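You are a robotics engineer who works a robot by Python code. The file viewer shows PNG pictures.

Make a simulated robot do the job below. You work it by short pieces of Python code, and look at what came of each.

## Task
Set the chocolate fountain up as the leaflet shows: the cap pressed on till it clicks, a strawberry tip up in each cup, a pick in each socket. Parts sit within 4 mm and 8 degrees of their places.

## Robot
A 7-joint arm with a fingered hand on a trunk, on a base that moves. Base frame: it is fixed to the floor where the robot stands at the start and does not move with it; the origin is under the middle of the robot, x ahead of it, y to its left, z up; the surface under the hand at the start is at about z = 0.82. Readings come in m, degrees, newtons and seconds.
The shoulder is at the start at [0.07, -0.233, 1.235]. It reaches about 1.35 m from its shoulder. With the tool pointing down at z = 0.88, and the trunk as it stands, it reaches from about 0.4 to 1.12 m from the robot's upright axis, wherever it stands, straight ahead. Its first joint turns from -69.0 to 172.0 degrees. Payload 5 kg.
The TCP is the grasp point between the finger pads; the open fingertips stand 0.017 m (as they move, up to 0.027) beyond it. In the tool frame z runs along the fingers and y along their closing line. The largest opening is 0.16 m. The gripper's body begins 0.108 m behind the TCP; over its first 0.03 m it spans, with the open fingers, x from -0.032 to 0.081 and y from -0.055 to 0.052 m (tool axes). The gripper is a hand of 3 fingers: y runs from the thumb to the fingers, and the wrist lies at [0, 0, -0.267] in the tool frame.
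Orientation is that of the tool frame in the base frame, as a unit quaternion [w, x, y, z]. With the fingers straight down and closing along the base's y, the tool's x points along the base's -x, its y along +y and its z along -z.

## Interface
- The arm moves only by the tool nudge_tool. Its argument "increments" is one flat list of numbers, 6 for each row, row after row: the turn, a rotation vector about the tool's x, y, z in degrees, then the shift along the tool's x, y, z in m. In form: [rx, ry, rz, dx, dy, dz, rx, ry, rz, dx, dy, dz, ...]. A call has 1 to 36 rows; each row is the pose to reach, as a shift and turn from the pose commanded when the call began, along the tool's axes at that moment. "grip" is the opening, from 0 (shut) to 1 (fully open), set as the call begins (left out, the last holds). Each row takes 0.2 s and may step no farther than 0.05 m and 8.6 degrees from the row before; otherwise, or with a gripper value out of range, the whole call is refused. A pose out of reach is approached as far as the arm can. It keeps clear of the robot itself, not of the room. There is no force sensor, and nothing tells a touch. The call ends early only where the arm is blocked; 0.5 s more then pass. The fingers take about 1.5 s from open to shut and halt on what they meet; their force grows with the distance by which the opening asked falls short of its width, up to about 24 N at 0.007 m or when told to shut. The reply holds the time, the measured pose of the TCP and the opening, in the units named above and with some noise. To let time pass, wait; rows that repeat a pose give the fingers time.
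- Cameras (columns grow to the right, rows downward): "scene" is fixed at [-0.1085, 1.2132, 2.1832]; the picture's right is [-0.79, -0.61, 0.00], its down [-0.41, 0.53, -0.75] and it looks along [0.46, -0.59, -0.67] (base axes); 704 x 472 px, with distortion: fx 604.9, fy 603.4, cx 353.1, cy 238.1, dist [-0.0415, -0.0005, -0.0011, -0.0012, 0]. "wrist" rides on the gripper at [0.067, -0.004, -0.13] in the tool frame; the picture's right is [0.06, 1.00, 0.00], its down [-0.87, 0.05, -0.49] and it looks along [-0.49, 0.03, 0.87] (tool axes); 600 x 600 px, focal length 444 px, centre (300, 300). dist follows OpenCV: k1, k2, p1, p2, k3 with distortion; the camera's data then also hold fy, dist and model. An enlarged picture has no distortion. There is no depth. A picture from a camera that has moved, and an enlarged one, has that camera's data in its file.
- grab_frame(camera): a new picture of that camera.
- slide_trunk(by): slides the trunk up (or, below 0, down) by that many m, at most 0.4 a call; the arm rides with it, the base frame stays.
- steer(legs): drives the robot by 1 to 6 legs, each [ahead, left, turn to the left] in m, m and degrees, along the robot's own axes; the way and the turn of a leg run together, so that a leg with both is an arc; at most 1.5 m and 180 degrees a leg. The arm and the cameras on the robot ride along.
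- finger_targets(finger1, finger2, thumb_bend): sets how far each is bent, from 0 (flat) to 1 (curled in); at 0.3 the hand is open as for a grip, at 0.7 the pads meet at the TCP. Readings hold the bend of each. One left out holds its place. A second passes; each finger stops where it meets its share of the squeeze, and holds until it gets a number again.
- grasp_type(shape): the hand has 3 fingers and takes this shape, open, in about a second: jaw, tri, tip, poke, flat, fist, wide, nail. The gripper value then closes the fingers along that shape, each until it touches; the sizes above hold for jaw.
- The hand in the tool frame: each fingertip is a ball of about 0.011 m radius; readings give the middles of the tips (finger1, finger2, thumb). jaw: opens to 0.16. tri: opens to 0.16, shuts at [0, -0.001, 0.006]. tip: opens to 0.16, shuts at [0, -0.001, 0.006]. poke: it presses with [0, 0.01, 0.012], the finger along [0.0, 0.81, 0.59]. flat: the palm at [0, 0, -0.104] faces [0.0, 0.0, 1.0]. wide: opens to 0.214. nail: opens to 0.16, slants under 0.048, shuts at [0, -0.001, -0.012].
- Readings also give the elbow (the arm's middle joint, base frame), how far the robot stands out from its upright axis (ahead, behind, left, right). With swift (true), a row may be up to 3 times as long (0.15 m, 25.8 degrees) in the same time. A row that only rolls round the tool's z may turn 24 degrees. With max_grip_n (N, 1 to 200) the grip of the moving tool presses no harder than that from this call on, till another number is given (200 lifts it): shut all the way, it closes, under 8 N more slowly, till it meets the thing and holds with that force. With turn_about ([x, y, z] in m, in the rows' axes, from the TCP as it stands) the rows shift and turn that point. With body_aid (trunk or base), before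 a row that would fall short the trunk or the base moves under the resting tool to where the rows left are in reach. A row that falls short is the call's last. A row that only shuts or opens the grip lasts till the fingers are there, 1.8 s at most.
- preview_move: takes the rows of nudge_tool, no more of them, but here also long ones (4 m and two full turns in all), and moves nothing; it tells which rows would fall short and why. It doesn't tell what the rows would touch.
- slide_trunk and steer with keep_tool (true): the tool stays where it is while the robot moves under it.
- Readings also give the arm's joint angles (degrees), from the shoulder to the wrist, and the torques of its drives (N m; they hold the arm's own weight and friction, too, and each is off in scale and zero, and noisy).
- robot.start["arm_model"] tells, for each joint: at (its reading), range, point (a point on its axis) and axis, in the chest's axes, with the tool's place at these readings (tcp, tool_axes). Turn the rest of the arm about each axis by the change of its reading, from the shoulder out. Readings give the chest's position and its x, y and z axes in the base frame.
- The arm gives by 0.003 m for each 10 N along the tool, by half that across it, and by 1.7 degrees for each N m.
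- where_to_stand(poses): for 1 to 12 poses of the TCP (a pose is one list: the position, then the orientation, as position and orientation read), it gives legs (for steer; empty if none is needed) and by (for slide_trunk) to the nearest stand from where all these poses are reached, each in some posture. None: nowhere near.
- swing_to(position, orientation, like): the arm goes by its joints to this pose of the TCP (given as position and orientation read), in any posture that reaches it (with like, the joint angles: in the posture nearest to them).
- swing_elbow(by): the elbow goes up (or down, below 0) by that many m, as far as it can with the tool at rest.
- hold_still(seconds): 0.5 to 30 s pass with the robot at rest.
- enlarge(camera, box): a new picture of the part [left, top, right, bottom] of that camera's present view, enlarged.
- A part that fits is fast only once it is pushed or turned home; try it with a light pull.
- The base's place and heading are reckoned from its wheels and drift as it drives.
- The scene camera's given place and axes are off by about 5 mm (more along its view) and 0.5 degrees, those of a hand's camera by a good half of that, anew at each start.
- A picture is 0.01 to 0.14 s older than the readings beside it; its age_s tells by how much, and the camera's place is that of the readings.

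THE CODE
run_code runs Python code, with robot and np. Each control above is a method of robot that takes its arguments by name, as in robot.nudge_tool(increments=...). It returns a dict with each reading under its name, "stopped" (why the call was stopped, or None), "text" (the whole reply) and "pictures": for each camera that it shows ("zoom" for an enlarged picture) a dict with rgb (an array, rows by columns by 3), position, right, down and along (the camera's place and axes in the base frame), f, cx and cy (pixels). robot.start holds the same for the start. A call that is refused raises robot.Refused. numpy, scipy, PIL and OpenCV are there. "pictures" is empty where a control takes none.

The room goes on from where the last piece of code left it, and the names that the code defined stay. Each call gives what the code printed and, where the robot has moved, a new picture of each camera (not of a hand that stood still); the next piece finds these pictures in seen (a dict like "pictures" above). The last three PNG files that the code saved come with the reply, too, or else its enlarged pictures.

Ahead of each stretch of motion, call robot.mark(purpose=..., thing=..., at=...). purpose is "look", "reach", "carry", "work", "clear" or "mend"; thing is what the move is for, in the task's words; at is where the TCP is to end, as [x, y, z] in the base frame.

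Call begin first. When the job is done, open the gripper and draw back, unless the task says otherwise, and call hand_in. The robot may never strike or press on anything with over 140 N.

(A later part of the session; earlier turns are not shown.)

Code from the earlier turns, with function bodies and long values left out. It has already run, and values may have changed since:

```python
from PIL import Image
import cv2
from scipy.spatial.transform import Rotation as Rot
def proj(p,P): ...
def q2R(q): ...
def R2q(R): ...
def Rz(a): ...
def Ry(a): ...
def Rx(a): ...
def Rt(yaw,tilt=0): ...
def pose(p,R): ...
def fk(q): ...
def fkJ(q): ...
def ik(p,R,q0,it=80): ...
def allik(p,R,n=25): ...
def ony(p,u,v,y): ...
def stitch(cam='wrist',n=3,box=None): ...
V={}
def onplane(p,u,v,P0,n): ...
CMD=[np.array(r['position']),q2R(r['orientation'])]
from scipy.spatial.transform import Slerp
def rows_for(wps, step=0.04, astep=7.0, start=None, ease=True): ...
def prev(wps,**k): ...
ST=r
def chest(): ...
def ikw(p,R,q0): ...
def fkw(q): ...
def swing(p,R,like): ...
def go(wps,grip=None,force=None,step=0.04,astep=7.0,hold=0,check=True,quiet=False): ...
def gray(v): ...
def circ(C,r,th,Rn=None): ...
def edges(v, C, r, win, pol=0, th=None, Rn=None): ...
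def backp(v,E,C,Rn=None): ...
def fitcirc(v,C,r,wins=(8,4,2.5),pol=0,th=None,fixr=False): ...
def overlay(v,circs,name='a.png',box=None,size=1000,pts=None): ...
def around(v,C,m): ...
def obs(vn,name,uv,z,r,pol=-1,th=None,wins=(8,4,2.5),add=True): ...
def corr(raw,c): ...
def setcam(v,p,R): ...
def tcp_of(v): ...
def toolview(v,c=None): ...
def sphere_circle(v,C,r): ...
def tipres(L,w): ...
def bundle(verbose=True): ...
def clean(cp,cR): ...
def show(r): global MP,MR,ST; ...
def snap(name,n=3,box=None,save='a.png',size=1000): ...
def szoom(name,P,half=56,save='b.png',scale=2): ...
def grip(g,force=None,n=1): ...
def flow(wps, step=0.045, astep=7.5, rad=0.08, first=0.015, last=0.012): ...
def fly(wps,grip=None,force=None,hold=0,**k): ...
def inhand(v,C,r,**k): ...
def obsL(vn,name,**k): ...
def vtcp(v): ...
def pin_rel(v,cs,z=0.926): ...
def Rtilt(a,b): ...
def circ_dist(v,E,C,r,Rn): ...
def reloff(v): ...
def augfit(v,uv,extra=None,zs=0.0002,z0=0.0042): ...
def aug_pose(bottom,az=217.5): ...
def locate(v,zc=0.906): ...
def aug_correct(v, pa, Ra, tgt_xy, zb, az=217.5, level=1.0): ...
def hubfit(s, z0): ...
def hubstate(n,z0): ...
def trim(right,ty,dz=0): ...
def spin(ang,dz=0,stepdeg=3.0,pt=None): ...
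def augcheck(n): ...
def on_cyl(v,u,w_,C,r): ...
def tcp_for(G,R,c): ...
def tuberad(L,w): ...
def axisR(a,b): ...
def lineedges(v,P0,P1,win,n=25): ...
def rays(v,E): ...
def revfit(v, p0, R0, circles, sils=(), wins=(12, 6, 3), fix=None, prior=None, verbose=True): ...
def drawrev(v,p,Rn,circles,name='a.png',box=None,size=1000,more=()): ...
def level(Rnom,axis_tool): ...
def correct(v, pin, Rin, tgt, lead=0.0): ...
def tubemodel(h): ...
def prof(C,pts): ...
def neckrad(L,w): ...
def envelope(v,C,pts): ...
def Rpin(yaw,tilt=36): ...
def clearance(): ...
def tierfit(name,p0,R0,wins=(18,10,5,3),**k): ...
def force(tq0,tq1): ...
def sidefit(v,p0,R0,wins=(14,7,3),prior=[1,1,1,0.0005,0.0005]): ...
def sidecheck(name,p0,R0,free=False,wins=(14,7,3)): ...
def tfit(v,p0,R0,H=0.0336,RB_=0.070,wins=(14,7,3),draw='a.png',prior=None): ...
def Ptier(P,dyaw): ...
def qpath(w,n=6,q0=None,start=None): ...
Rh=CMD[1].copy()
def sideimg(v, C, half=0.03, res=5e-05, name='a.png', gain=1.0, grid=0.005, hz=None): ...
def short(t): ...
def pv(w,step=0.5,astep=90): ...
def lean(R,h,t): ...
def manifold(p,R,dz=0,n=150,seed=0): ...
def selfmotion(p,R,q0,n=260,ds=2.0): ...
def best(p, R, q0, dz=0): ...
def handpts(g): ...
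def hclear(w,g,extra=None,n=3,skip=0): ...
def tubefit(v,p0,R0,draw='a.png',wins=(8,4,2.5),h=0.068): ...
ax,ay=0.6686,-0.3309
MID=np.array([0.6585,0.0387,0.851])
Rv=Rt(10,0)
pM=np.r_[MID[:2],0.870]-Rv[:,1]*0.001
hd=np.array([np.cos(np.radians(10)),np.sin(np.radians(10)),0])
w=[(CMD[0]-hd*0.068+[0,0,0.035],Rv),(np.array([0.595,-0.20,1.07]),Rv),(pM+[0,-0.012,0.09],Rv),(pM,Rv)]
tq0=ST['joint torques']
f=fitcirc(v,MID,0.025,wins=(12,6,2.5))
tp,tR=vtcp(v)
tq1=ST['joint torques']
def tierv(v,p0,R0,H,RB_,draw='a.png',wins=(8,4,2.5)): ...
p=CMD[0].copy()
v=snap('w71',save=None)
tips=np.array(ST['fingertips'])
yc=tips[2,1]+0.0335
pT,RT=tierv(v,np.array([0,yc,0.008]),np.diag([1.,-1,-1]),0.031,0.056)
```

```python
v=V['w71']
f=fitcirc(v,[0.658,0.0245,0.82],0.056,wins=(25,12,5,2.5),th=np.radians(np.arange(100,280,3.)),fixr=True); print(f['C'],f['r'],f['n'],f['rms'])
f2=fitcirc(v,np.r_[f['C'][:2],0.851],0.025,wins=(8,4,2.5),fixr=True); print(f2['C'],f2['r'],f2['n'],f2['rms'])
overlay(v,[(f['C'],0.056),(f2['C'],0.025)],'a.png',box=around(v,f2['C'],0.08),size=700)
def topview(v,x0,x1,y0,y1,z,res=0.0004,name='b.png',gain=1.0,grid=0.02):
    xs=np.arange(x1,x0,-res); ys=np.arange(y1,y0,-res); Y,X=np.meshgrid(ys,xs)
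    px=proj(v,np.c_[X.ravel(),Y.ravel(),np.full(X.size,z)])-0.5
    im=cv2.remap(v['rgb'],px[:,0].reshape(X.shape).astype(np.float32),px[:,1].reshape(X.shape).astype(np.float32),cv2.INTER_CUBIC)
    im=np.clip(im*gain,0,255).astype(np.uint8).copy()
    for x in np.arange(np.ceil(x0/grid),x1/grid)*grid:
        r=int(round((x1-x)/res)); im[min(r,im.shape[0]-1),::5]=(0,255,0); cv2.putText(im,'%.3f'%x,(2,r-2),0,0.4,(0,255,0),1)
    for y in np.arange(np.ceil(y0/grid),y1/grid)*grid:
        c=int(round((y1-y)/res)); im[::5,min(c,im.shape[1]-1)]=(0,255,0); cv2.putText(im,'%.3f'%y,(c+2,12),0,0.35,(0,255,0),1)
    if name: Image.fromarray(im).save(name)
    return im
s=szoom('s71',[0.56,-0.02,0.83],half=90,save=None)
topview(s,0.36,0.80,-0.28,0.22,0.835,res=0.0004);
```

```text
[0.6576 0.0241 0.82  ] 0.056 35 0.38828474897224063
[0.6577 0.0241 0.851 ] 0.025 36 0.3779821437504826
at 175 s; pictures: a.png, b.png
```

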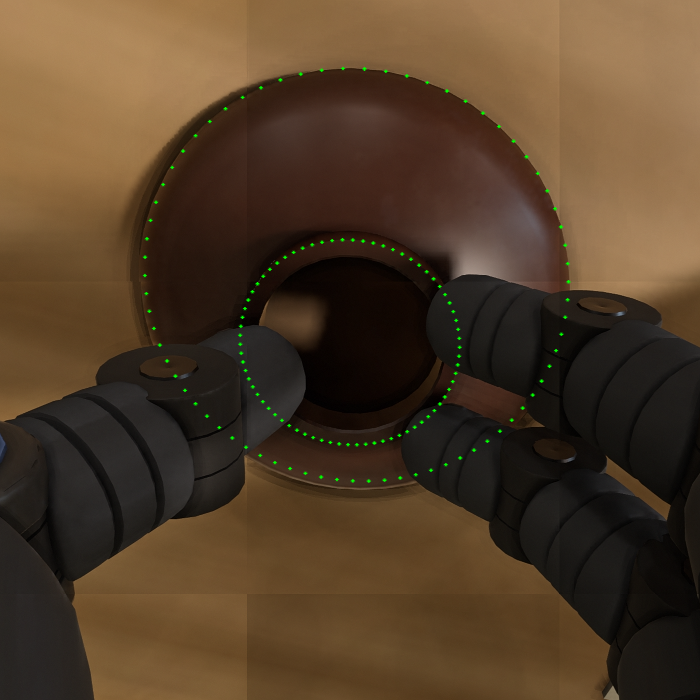

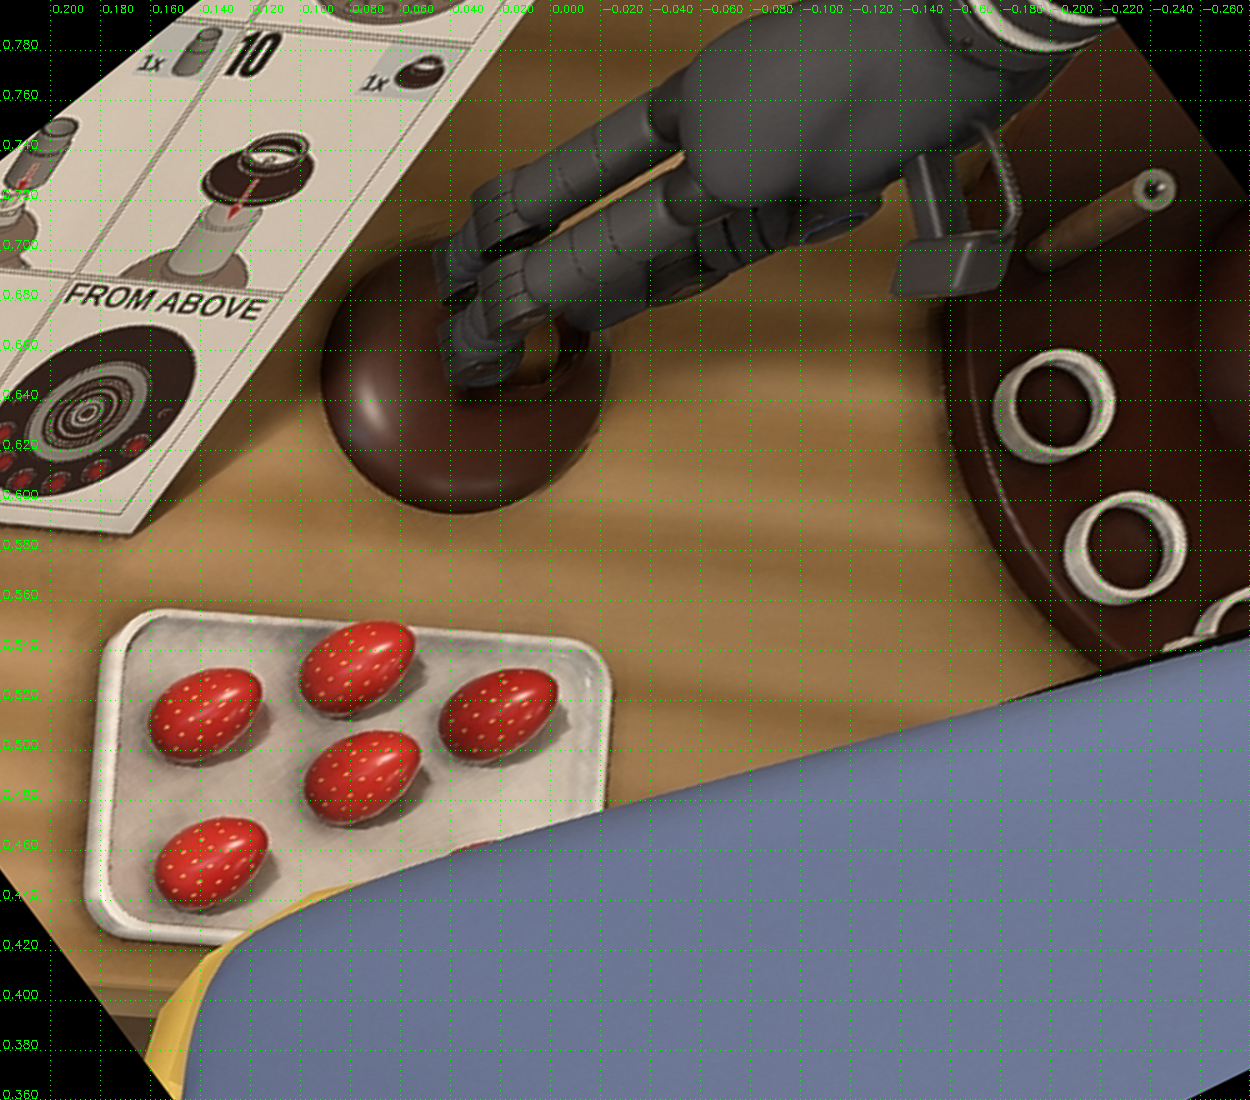

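```python
MID=np.array([0.6577,0.0241,0.851])
OBST=[(0.51,0.025,0.02,0.865),(0.53,0.08,0.02,0.865),(0.45,0.02,0.02,0.865),(0.53,-0.01,0.02,0.835),(0.742,-0.118,0.012,0.846),(0.70,-0.199,0.008,0.874),(0.636,-0.199,0.021,0.842),(0.579,-0.227,0.021,0.842)]
yaw=55; Rp=Rz(yaw-10)@Rh; off=Rz(yaw)@np.array([0.0043,0.0019,-0.0098])
pg=MID-off
sl=Slerp([0,1],Rot.from_matrix([Rv,Rp]))
w=[(CMD[0]+[0,-0.002,0.022],sl([0.04])[0].as_matrix()),(pg+[0,0,0.04],sl([0.6])[0].as_matrix()),(pg+[0,0,0.012],Rp)]
f=flow(w,rad=0.02); print(len(f),hclear(f+[(pg,Rp)],0.45)); print(pv(w+[(pg,Rp)],step=0.05,astep=15))
qpath(w);
```

```text
11 [74. 75. 74. 72. 70. 68. 64. 60. 55. 49. 41. 35.]
every row is in reach | 
    [0.659 0.034 0.89 ] q [ 63.  52. -96. 116. -69. -27.  48.] e 0.0 elbow [ 0.5  -0.36  1.38]
    [0.657 0.019 0.901] q [ 11.  69. -51. 120. -24. -19. -16.] e 0.0 elbow [ 0.24 -0.45  1.33]
    [0.657 0.019 0.873] q [  3.  67. -54. 106.  -1.  16. -39.] e 0.0 elbow [ 0.21 -0.44  1.3 ]
at 175 s; pictures: scene, wrist
```

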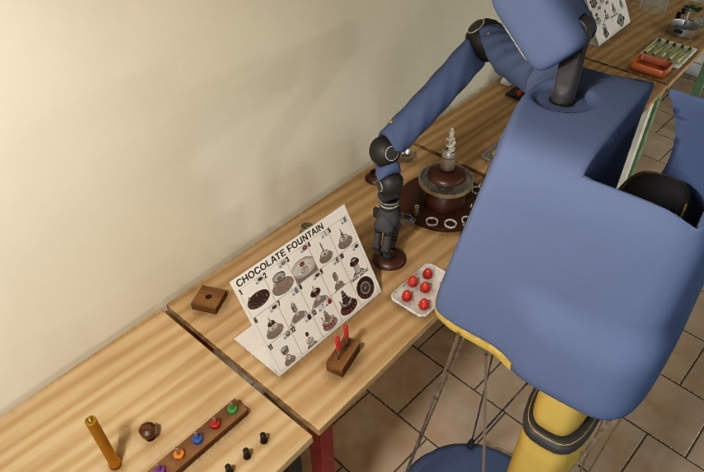

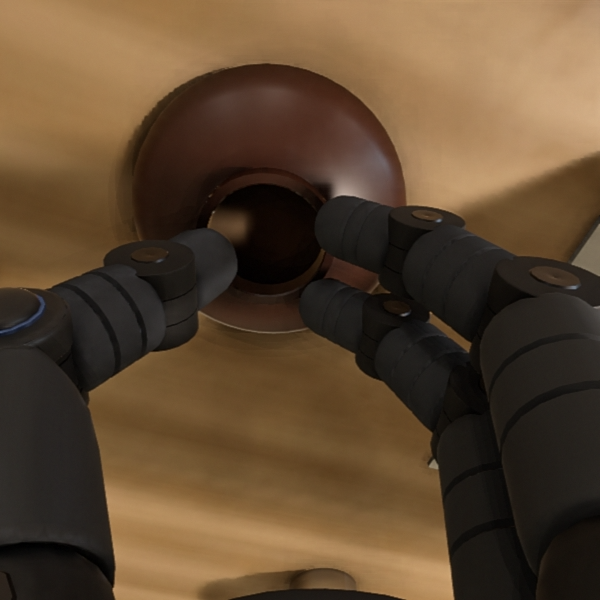

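```python
robot.mark(purpose='mend',thing='middle tier',at=list(map(float,pg)))
fly(w,grip=0.45,force=12,rad=0.02,first=0.012,last=0.008)
v=snap('w72',save=None); tq0=ST['joint torques']; tp,tR=vtcp(v)
pT,RT=tfit(v,tR.T@(MID-tp),tR.T@Rz(yaw),H=0.031,RB_=0.056,wins=(20,10,5,3),prior=[1,1,1,0.001,0.001])
print('neck-TCP in heading frame',Rz(-yaw)@tR@pT,[Rz(-yaw)@tR@(np.array(t)-pT) for t in ST['fingertips']])
sideimg(v,tp+tR@pT-[0,0,0.005],0.07,hz=0.035,res=0.00011,name='b.png',gain=1.5);
```

```text
t 177.3 stopped None tcp [0.6577 0.0199 0.8728] err mm [ 1.   0.4 -0. ] (read [ 2.   1.  -0.2] ) rot [-0.08  0.23 -0.03] w 0.0719 bend [0.52, 0.52, 0.52] 
   q [54.2, 67.9, -122.1, 106.7, 26.8, 12.4, -26.3] tq [15.8, 23.62, 13.7, 8.88, 3.0, 0.63, 0.14] tips [[0.015, 0.0477, 0.0057], [-0.0145, 0.047, 0.0057], [0.0003, -0.0473, 0.0055]]
fit [ 0.0187 -0.0007  0.0127] axis [-0.8908  0.1991 -0.4084] inl 118 / 136 med 0.24
 neck [0.6571 0.0252 0.8508] axis [-0.0002 -0.0011  1.    ] tilt 0.06 in tool [ 0.0187 -0.0007  0.0127]
neck-TCP in heading frame [ 0.004   0.0035 -0.022 ] [array([-0.0016,  0.0463,  0.0158]), array([0.0102, 0.0395, 0.042 ]), array([-0.0023, -0.0496,  0.01  ])]
right [ 0.8101 -0.5863  0.    ] towards [0.5863 0.8101 0.    ]
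at 177 s; pictures: scene, wrist, a.png, b.png
```

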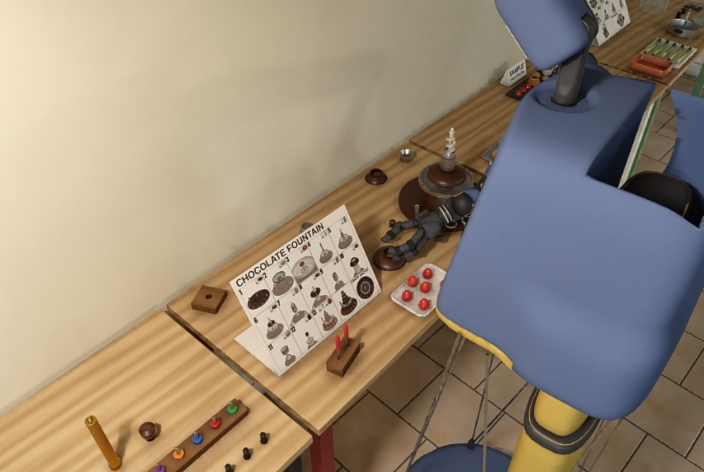

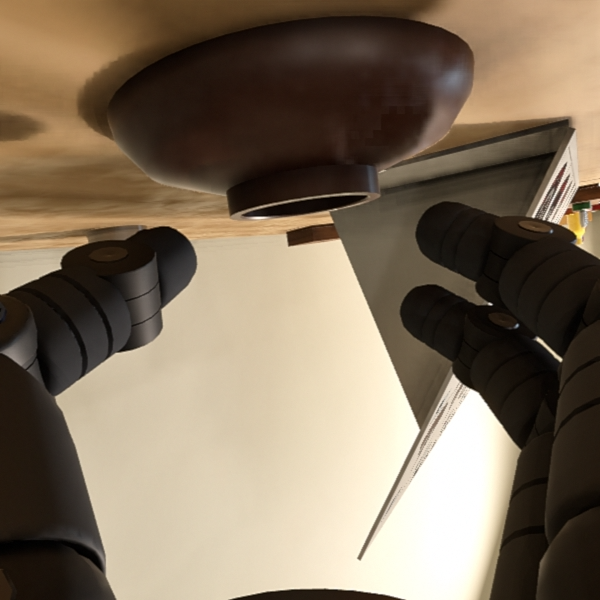

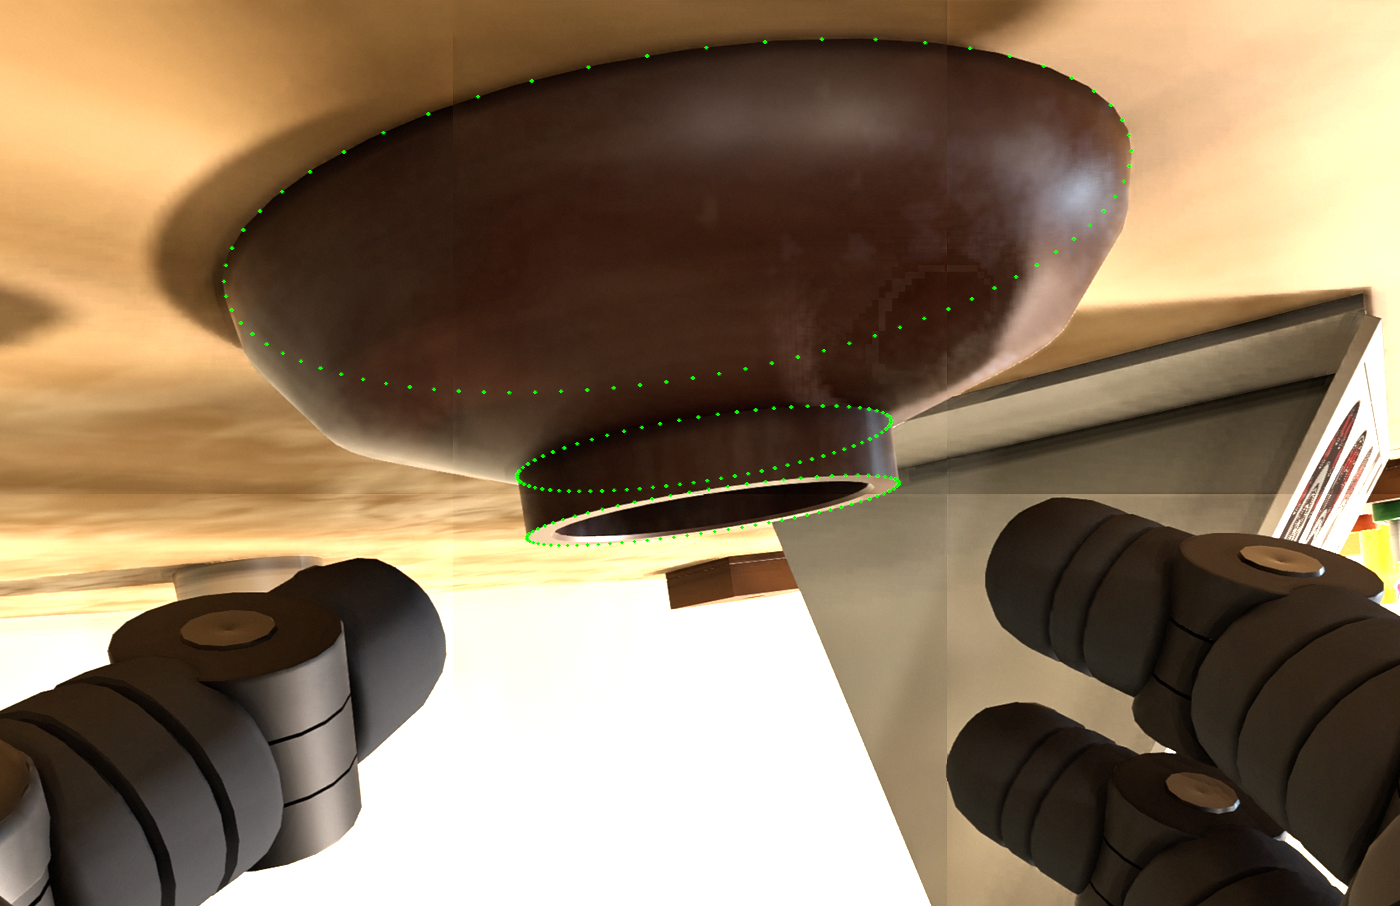

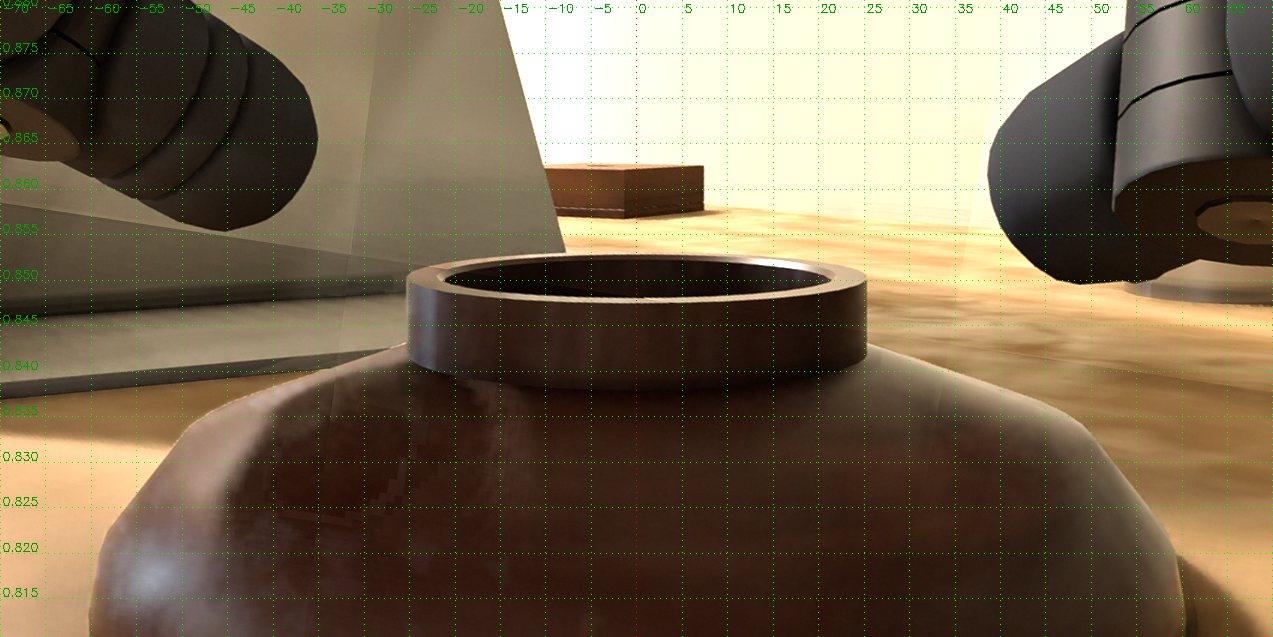

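```python
p=CMD[0]+Rz(yaw)@np.array([-0.0001,0.0016,-0.0118])
go([(p+[0,0,0.003],Rp,0.005),(p,Rp,0.002)]); tq1=ST['joint torques']; print(force(tq0,tq1))
r=robot.finger_targets(finger1=0.66,thumb_bend=0.66); show(r); print(force(tq1,ST['joint torques']))
v=snap('w73',save=None); tp,tR=vtcp(v)
pT,RT=tfit(v,np.array([0.0085,0.0,0.008]),tR.T@Rz(yaw),H=0.031,RB_=0.056,wins=(20,10,5,3),draw=None)
print('neck-TCP in heading frame',Rz(-yaw)@tR@pT,[Rz(-yaw)@tR@(np.array(t)-pT) for t in ST['fingertips']])
sideimg(v,tp+tR@pT-[0,0,0.005],0.07,hz=0.035,res=0.00011,name='b.png',gain=1.5);
```

```text
t 178.4 stopped None tcp [0.6565 0.0206 0.861 ] err mm [1.1 0.2 0. ] (read [ 1.8 -0.9 -0.6] ) rot [-0.04  0.11 -0.18] w 0.0719 bend [0.52, 0.52, 0.52] 
   q [53.0, 66.9, -121.8, 105.5, 27.8, 12.7, -26.3] tq [15.76, 24.14, 13.6, 8.38, 3.02, 0.6, 0.21] tips [[0.015, 0.0477, 0.0057], [-0.0145, 0.047, 0.0057], [0.0003, -0.0473, 0.0055]]
[-0.0402  0.676   0.1305]
t 179.7 stopped None tcp [0.6564 0.0206 0.8611] err mm [1.  0.2 0.1] (read [ 1.8 -0.9 -0.5] ) rot [-0.04  0.16 -0.17] w 0.0527 bend [0.56, 0.52, 0.64] 
   q [53.0, 67.0, -121.8, 105.5, 27.8, 12.7, -26.2] tq [16.42, 24.75, 13.28, 8.4, 2.77, 0.71, 0.22] tips [[0.0146, 0.0377, 0.0085], [-0.0145, 0.047, 0.0057], [0.0001, -0.0277, 0.0064]]
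[ 0.3876  0.7304 -0.8505]
fit [0.0089 0.0017 0.003 ] axis [-0.8905  0.2251 -0.3953] inl 38 / 44 med 0.46
 neck [0.653  0.022  0.8524] axis [-0.0145  0.0241  0.9996] tilt 1.61 in tool [0.0089 0.0017 0.003 ]
neck-TCP in heading frame [-0.0007  0.0036 -0.0088] [array([ 0.0053,  0.0364, -0.0002]), array([0.015 , 0.0394, 0.0288]), array([ 0.0046, -0.0306,  0.0006])]
right [ 0.8086 -0.5884  0.    ] towards [0.5884 0.8086 0.    ]
at 180 s; pictures: scene, wrist, b.png
```

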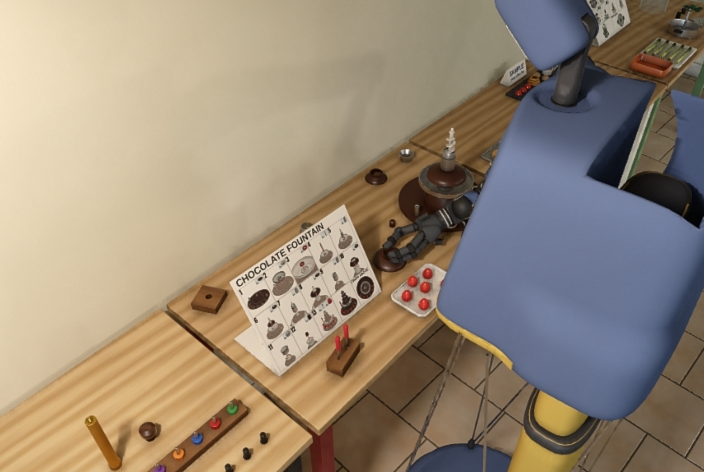

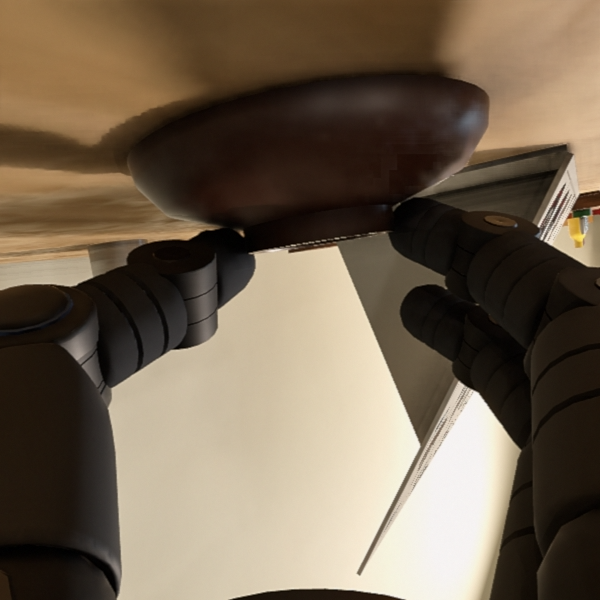

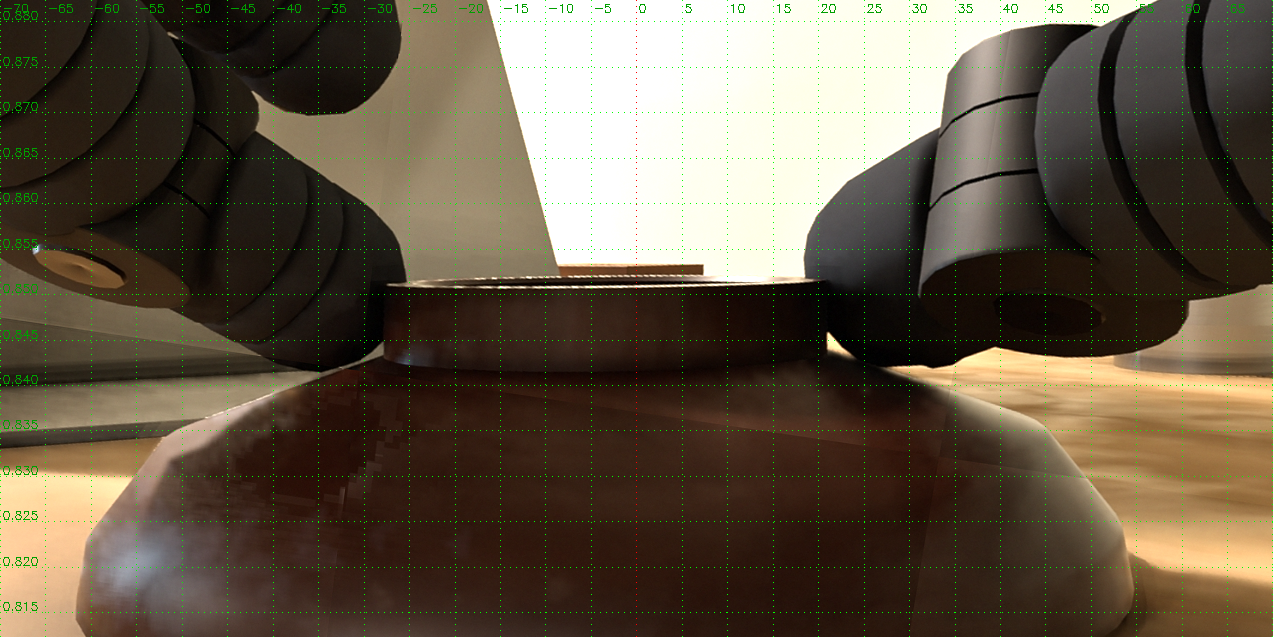

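```python
pT,RT=tfit(v,np.array([0.0091,0.0047,0.008]),tR.T@Rz(yaw),H=0.031,RB_=0.056,wins=(14,7,3),draw=None)
print([Rz(-yaw)@tR@(np.array(t)-pT) for t in ST['fingertips']])
robot.mark(purpose='carry',thing='middle tier',at=[float(ax),float(ay),1.043])
p0=CMD[0].copy()
go([(p0+[0,0,z],Rp) for z in (0.001,0.002,0.004,0.007,0.012)])
v=snap('w74',save=None); tp,tR=vtcp(v)
pT,RT=tfit(v,pT,RT,H=0.031,RB_=0.056,wins=(20,10,5,3))
print([Rz(-yaw)@tR@(np.array(t)-pT) for t in ST['fingertips']])
```

```text
fit [0.0083 0.0053 0.0085] axis [-0.8859  0.1994 -0.4189] inl 57 / 62 med 0.39
 neck [0.6534 0.0285 0.8513] axis [-0.0089 -0.0107  0.9999] tilt 0.8 in tool [0.0083 0.0053 0.0085]
[array([-0.0002,  0.033 ,  0.0008]), array([0.0095, 0.036 , 0.0298]), array([-0.0009, -0.034 ,  0.0016])]
t 181.2 stopped None tcp [0.6559 0.0202 0.8728] err mm [ 0.5 -0.2 -0.2] (read [-0.5 -0.1  0.3] ) rot [-0.03  0.24 -0.18] w 0.0522 bend [0.53, 0.52, 0.64] 
   q [53.7, 68.0, -121.6, 107.0, 26.8, 12.3, -26.5] tq [16.05, 24.06, 13.86, 8.89, 3.0, 0.78, 0.24] tips [[0.0152, 0.0429, 0.0102], [-0.0145, 0.047, 0.0057], [0.0002, -0.0217, 0.0041]]
fit [0.0135 0.0066 0.0143] axis [-0.9423  0.1883 -0.2766] inl 22 / 22 med 0.37
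 neck [0.6527 0.0323 0.8564] axis [0.0961 0.102  0.9901] tilt 8.05 in tool [0.0135 0.0066 0.0143]
[array([-0.0019,  0.0357,  0.0074]), array([0.0062, 0.0334, 0.0365]), array([-0.006 , -0.0307,  0.0103])]
at 181 s; pictures: scene, wrist, a.png
```

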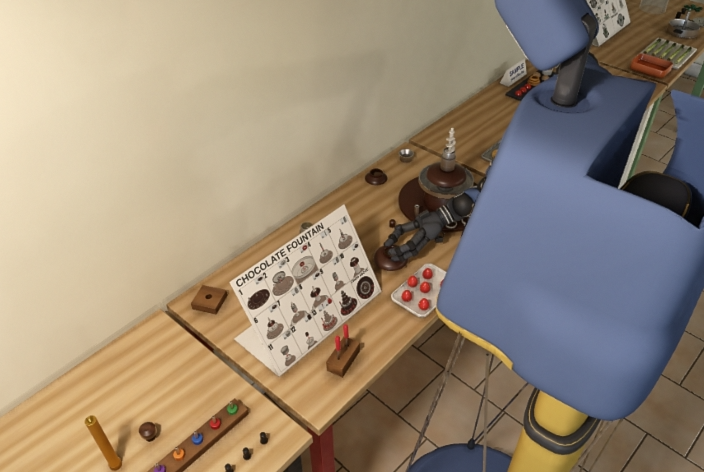

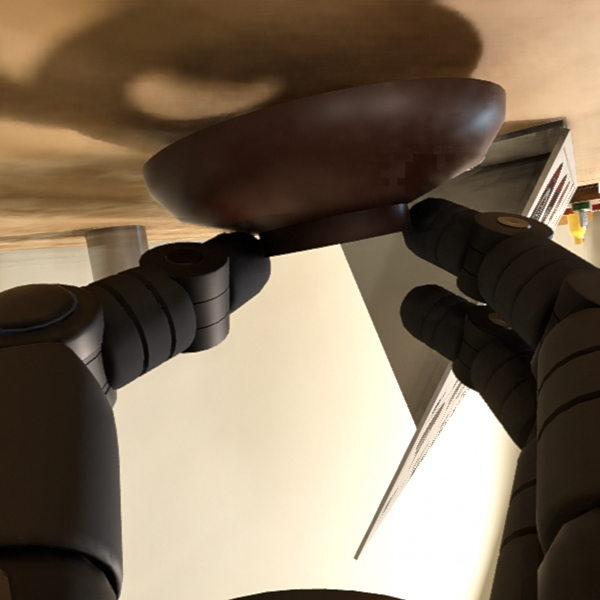

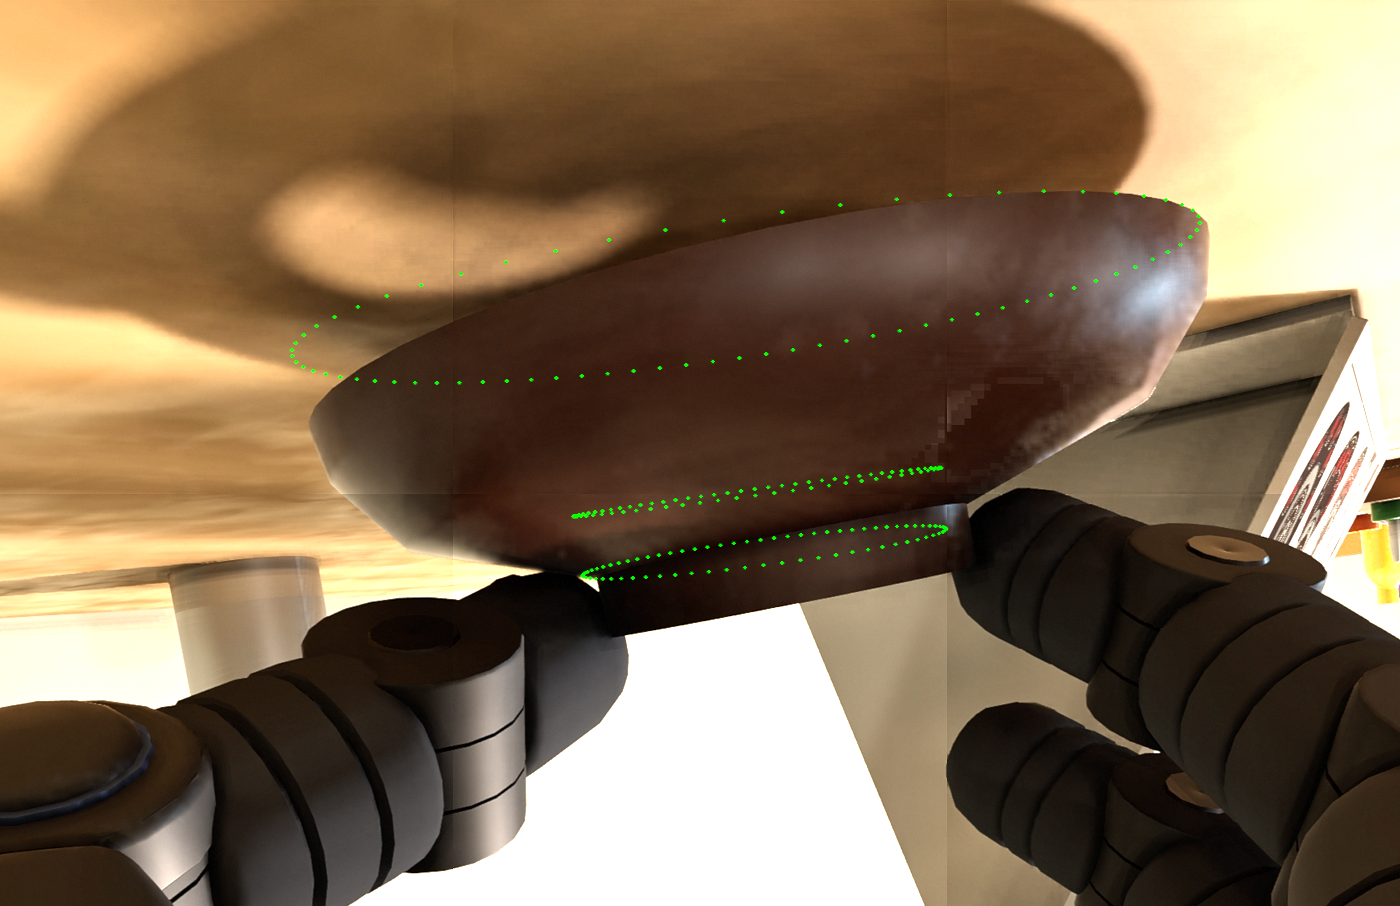

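```python
def tfit2(v,H,RB_,draw='a.png',R0=None,tilts=(-4,0,4),p0=None):
    tv=toolview(v); tp,tR=vtcp(v); tips=np.array(v['read']['fingertips'])
    if p0 is None: p0=(tips[0]+tips[2])/2-tR.T@np.array([0,0,0.001])
    R0=tR.T if R0 is None else R0; bestf=None
    cs=[(0,0.025,(-65,65),0),(-H,RB_,(-75,75),0)]; sl=[(-0.0065,-0.0015,0.025)]
    for a in tilts:
        for b in tilts:
            try: p,Rn=revfit(tv,p0,R0@Rx(a)@Ry(b),cs,sl,wins=(24,12,6,3),verbose=False)
            except Exception as e: continue
            n=0
            for z,r,wh,pol in cs:
                E=edges(tv,p+Rn[:,2]*z,r,1.5,pol,np.radians(np.arange(*wh,3.)),Rn); n+=len(E)
            if bestf is None or n>bestf[0]: bestf=(n,p,Rn)
    n,p,Rn=bestf; return tfit(v,p,Rn,H=H,RB_=RB_,wins=(5,3),draw=draw)
pT,RT=tfit2(V['w74'],0.031,0.056); tp,tR=vtcp(V['w74'])
print([Rz(-yaw)@tR@(np.array(t)-pT) for t in ST['fingertips']],Rz(-yaw)@tR@RT[:,2])
```

```text
fit [0.0087 0.0105 0.0079] axis [-0.8936  0.2478 -0.3742] inl 93 / 94 med 0.22
 neck [0.6485 0.0309 0.864 ] axis [-0.0184  0.0546  0.9983] tilt 3.31 in tool [0.0087 0.0105 0.0079]
[array([ 0.0017,  0.0331, -0.0003]), array([0.0098, 0.0307, 0.0288]), array([-0.0024, -0.0333,  0.0026])] [0.0342 0.0464 0.9983]
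at 181 s; pictures: a.png
```

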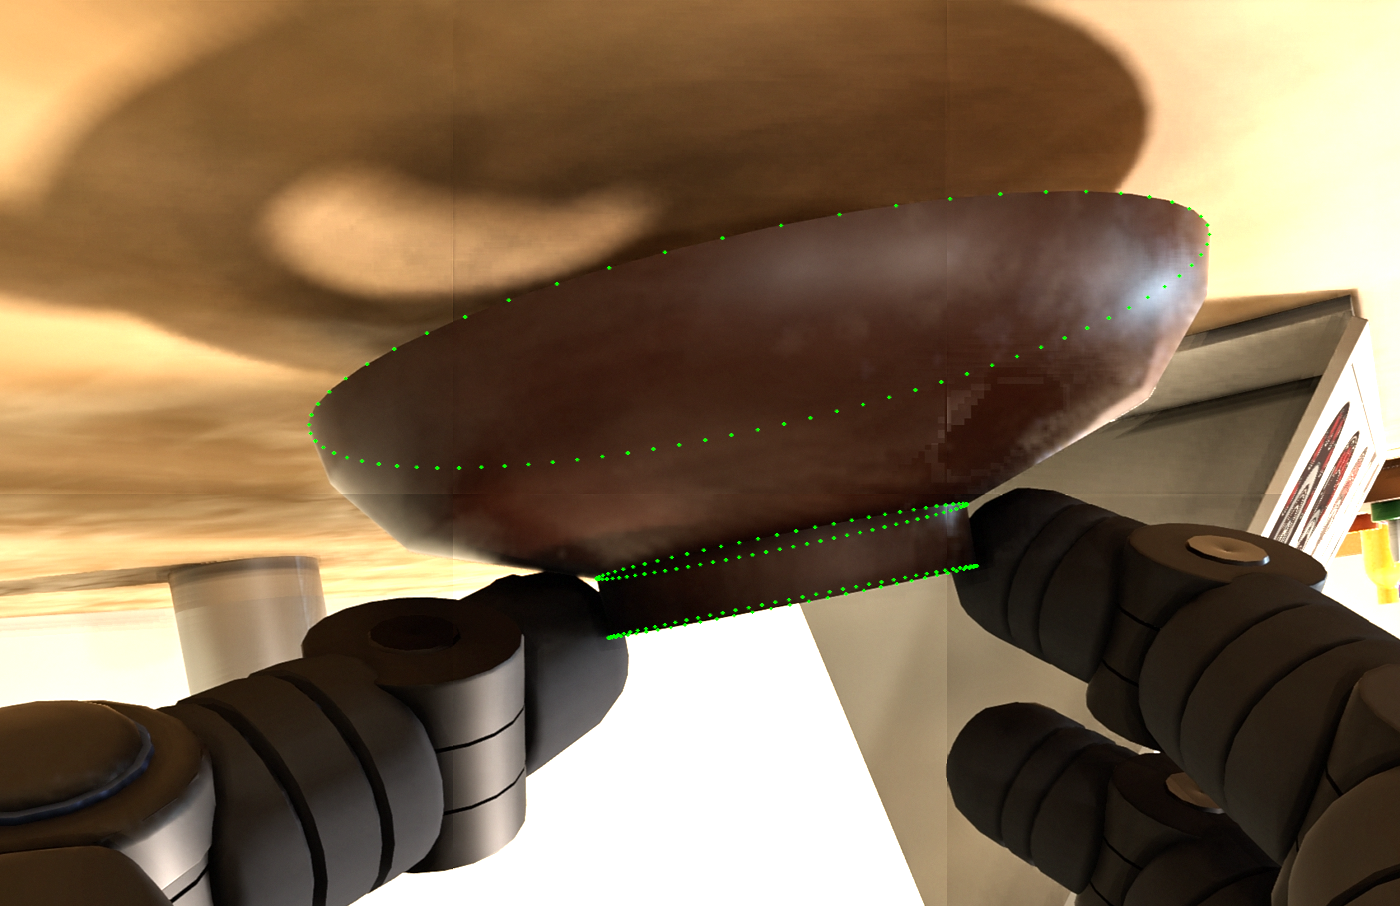

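```python
Rm=level(CMD[1],RT[:,2])
def Pm(P,dyaw): 
    R=Rz(dyaw)@Rm; return (np.array(P)-R@pT,R)
w=[Pm([0.650,0.022,0.92],0),Pm([0.655,-0.03,1.06],-3),Pm([0.665,-0.18,1.187],-10),Pm([ax,ay,1.187],-15),Pm([ax,ay,1.031],-15)]
print(pv(w,step=0.05,astep=10)); qpath(w)
fly(w[:1],step=0.02,first=0.008,last=0.012)
v=snap('w75',save=None); tp,tR=vtcp(v)
pT2,RT2=tfit2(v,0.031,0.056,R0=RT,tilts=(-2,0,2))
print([Rz(-yaw)@tR@(np.array(t)-pT2) for t in ST['fingertips']],Rz(-yaw)@tR@RT2[:,2])
```

```text
every row is in reach | 
    [0.658 0.011 0.928] q [  4.  72. -54. 111.   0.  17. -32.] e 0.0 elbow [ 0.21 -0.46  1.34]
    [ 0.662 -0.042  1.068] q [  7.  87. -54. 121.   7.  16. -21.] e 0.0 elbow [ 0.2  -0.5   1.49]
    [ 0.671 -0.192  1.195] q [ 14. 105. -62. 120.  20.  25.  -5.] e 0.0 elbow [ 0.16 -0.49  1.66]
    [ 0.673 -0.344  1.195] q [ 16. 107. -68. 107.  28.  35.   3.] e 0.0 elbow [ 0.15 -0.49  1.67]
    [ 0.673 -0.344  1.039] q [  5.  94. -63.  96.  30.  35.  -4.] e 0.0 elbow [ 0.19 -0.5   1.55]
t 182.5 stopped None tcp [0.658  0.0114 0.9261] err mm [ 0.3  0.6 -2. ] (read [ 1.   0.2 -0.4] ) rot [-0.21  0.03  0.06] w 0.0522 bend [0.53, 0.52, 0.64] 
   q [56.3, 72.7, -119.7, 111.0, 22.9, 14.9, -24.1] tq [14.15, 23.3, 14.24, 8.45, 3.19, 0.79, 0.22] tips [[0.0152, 0.0429, 0.0102], [-0.0145, 0.047, 0.0057], [0.0002, -0.0217, 0.0041]]
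fit [0.0087 0.0106 0.0079] axis [-0.8949  0.2498 -0.3697] inl 102 / 105 med 0.23
 neck [0.6503 0.0225 0.9179] axis [0.0018 0.0086 1.    ] tilt 0.5 in tool [0.0087 0.0106 0.0079]
[array([0.0016, 0.033 , 0.0013]), array([0.0088, 0.0294, 0.0305]), array([-0.0023, -0.0335,  0.0011])] [0.0081 0.0034 1.    ]
at 183 s; pictures: scene, wrist, a.png
```

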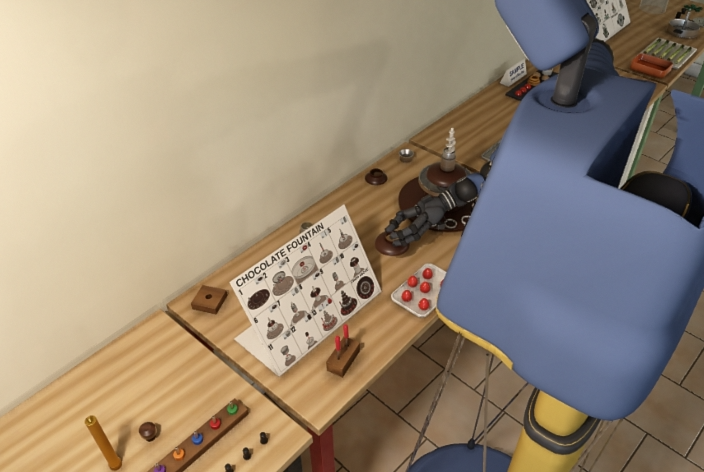

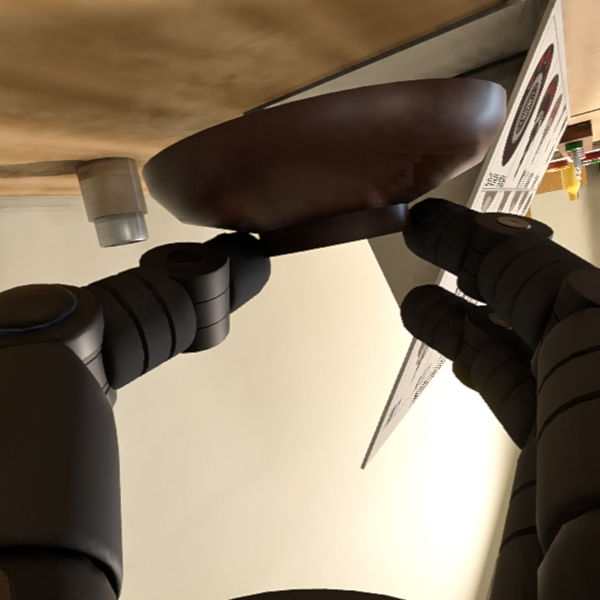

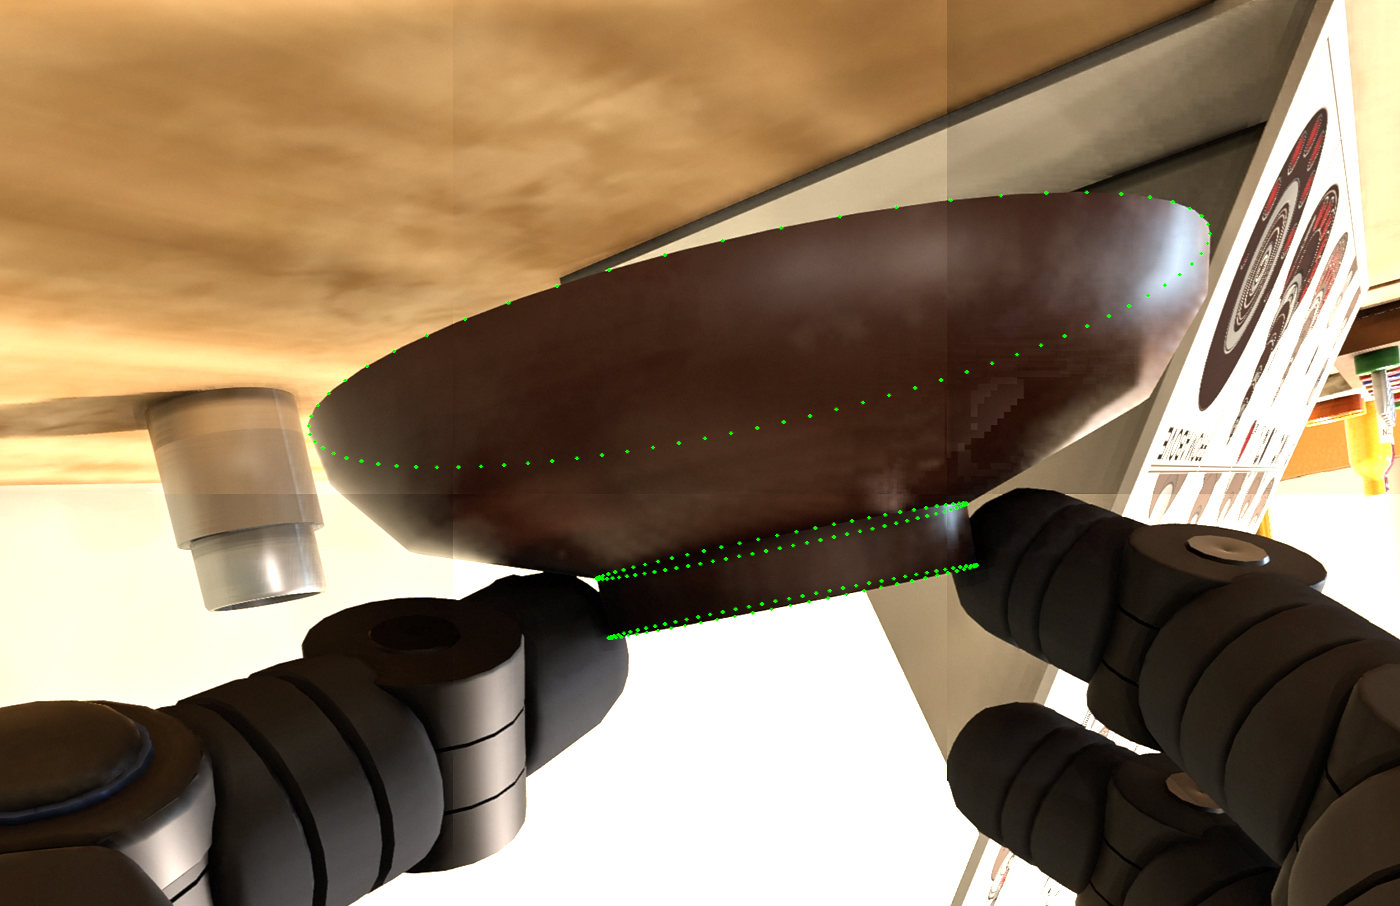

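```python
pT,RT=pT2,RT2; Rm=level(CMD[1],RT[:,2])
w=[Pm([0.652,-0.01,1.05],-3),Pm([0.665,-0.18,1.187],-10),Pm([ax,ay,1.187],-15),Pm([ax,ay,1.114],-15)]
OBST=[]
f=flow(w,step=0.032,first=0.012,last=0.008,rad=0.045); print(hclear(f,0.4))
rim=np.array([np.r_[pT+RT@np.array([0.056*np.cos(a),0.056*np.sin(a),-0.031]),0.001] for a in np.arange(0,6.28,0.3)]); print(hclear(f,0.4,extra=rim))
fly(w,step=0.032,first=0.012,last=0.008,rad=0.045)
v=snap('w76',save=None); tp,tR=vtcp(v)
pT,RT=tfit2(v,0.031,0.056,R0=RT,tilts=(-2,0,2),draw=None)
sideimg(v,[ax,ay,1.115],0.035,hz=0.022);
```

```text
[ 80.  93. 113. 114. 114. 112. 107.  92.  81.  75.  68.  60.  51.  46.  46.  43.  19.  13.  11.]
[ 80.  93. 113. 114. 114. 112. 107.  92.  81.  75.  68.  60.  44.  25.  24.  27.  19.  13.  11.]
t 186.7 stopped None tcp [ 0.6734 -0.3441  1.1209] err mm [ 0.3 -0.3 -1.2] (read [ 1.   0.  -0.8] ) rot [ 0.06 -0.03 -0.02] w 0.052 bend [0.53, 0.52, 0.64] 
   q [72.2, 101.6, -113.3, 104.2, 8.1, 36.2, -10.1] tq [1.06, 17.67, 21.26, 2.49, 3.29, 0.37, 0.24] tips [[0.0152, 0.0429, 0.0102], [-0.0145, 0.047, 0.0057], [0.0002, -0.0217, 0.0041]]
fit [0.0088 0.0105 0.008 ] axis [-0.8972  0.2558 -0.3599] inl 97 / 97 med 0.23
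 neck [ 0.669  -0.3312  1.1127] axis [0.0037 0.0099 0.9999] tilt 0.61 in tool [0.0088 0.0105 0.008 ]
right [ 0.6771 -0.7359  0.    ] towards [0.7359 0.6771 0.    ]
at 187 s; pictures: scene, wrist, a.png
```

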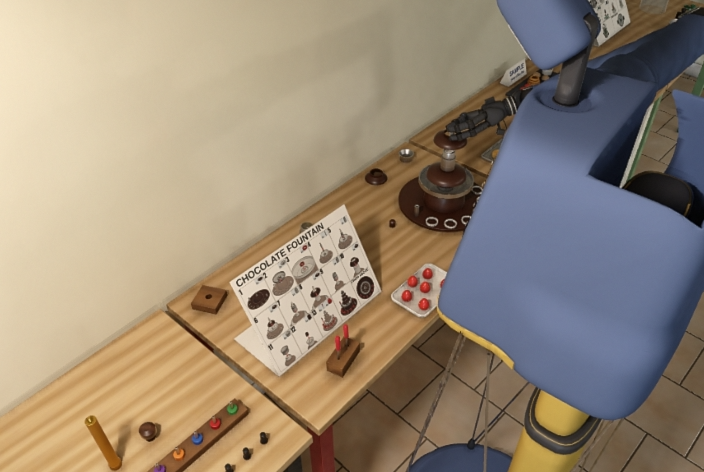

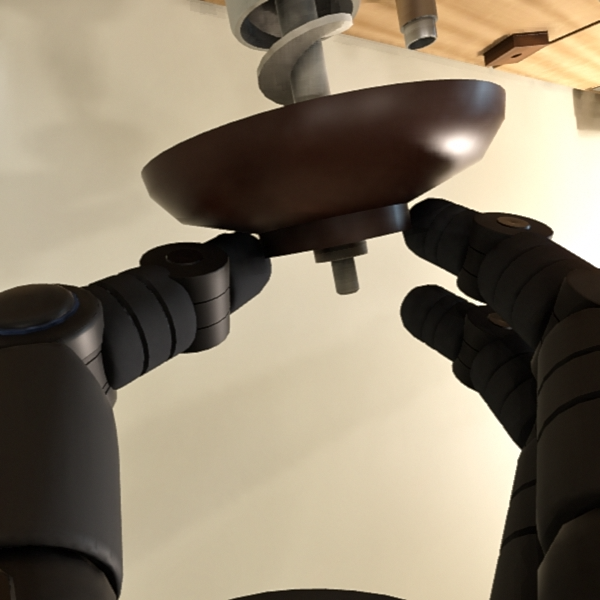

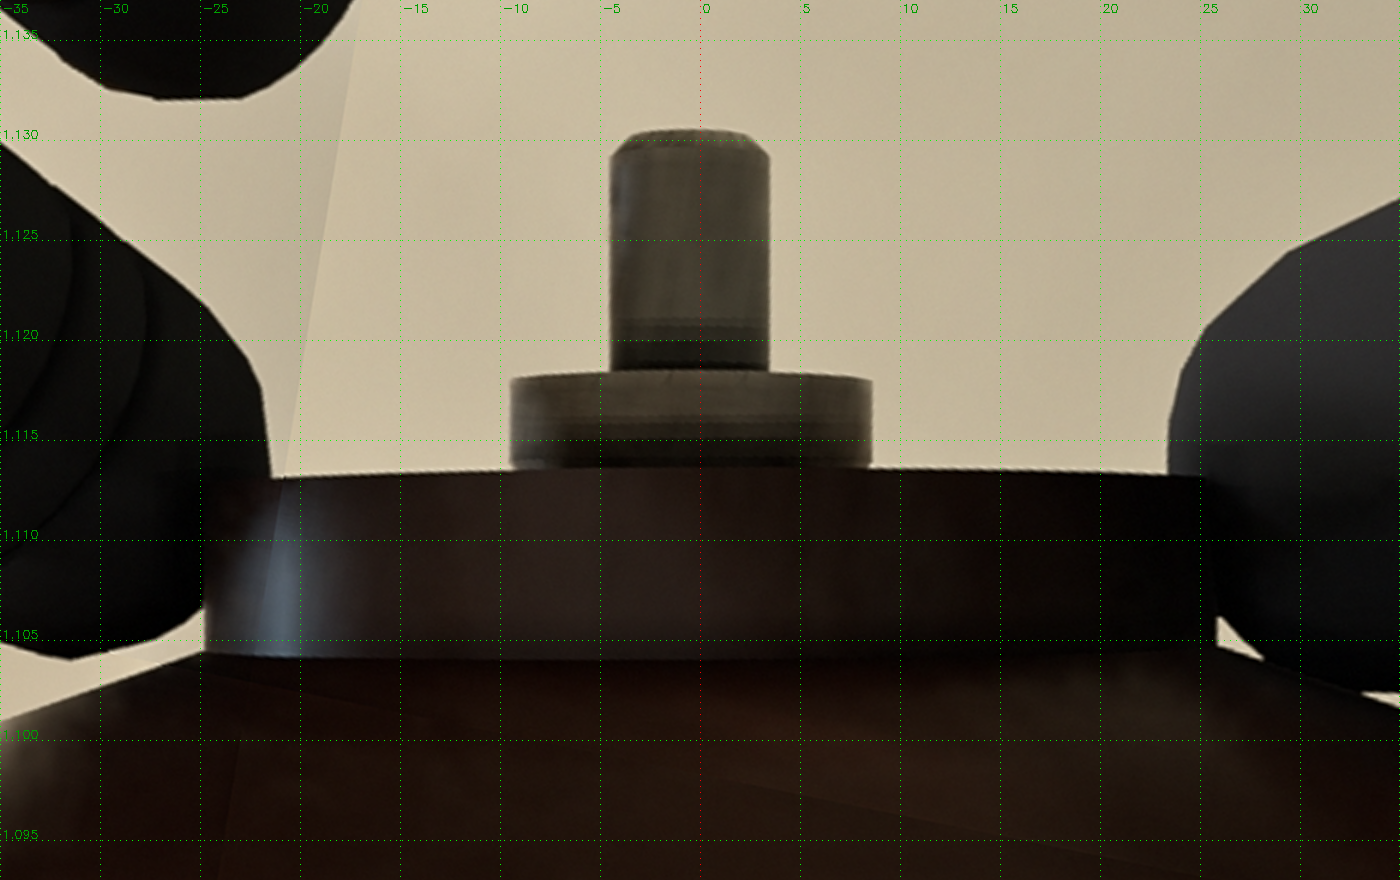

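```python
v=V['w76']
for r_ in (0.0197,0.0179):
    f=fitcirc(v,[ax,ay,1.0432],r_,wins=(8,4,2.5),fixr=True); print(f['C'],f['r'],f['n'],f['rms'])
overlay(v,[(f['C'],0.0197),(f['C'],0.0179)],box=around(v,f['C'],0.04));
```

```text
[ 0.668  -0.3303  1.0432] 0.0197 12 0.4465135852845977
[ 0.6673 -0.3321  1.0432] 0.0179 38 0.5367411402186493
at 187 s; pictures: a.png
```

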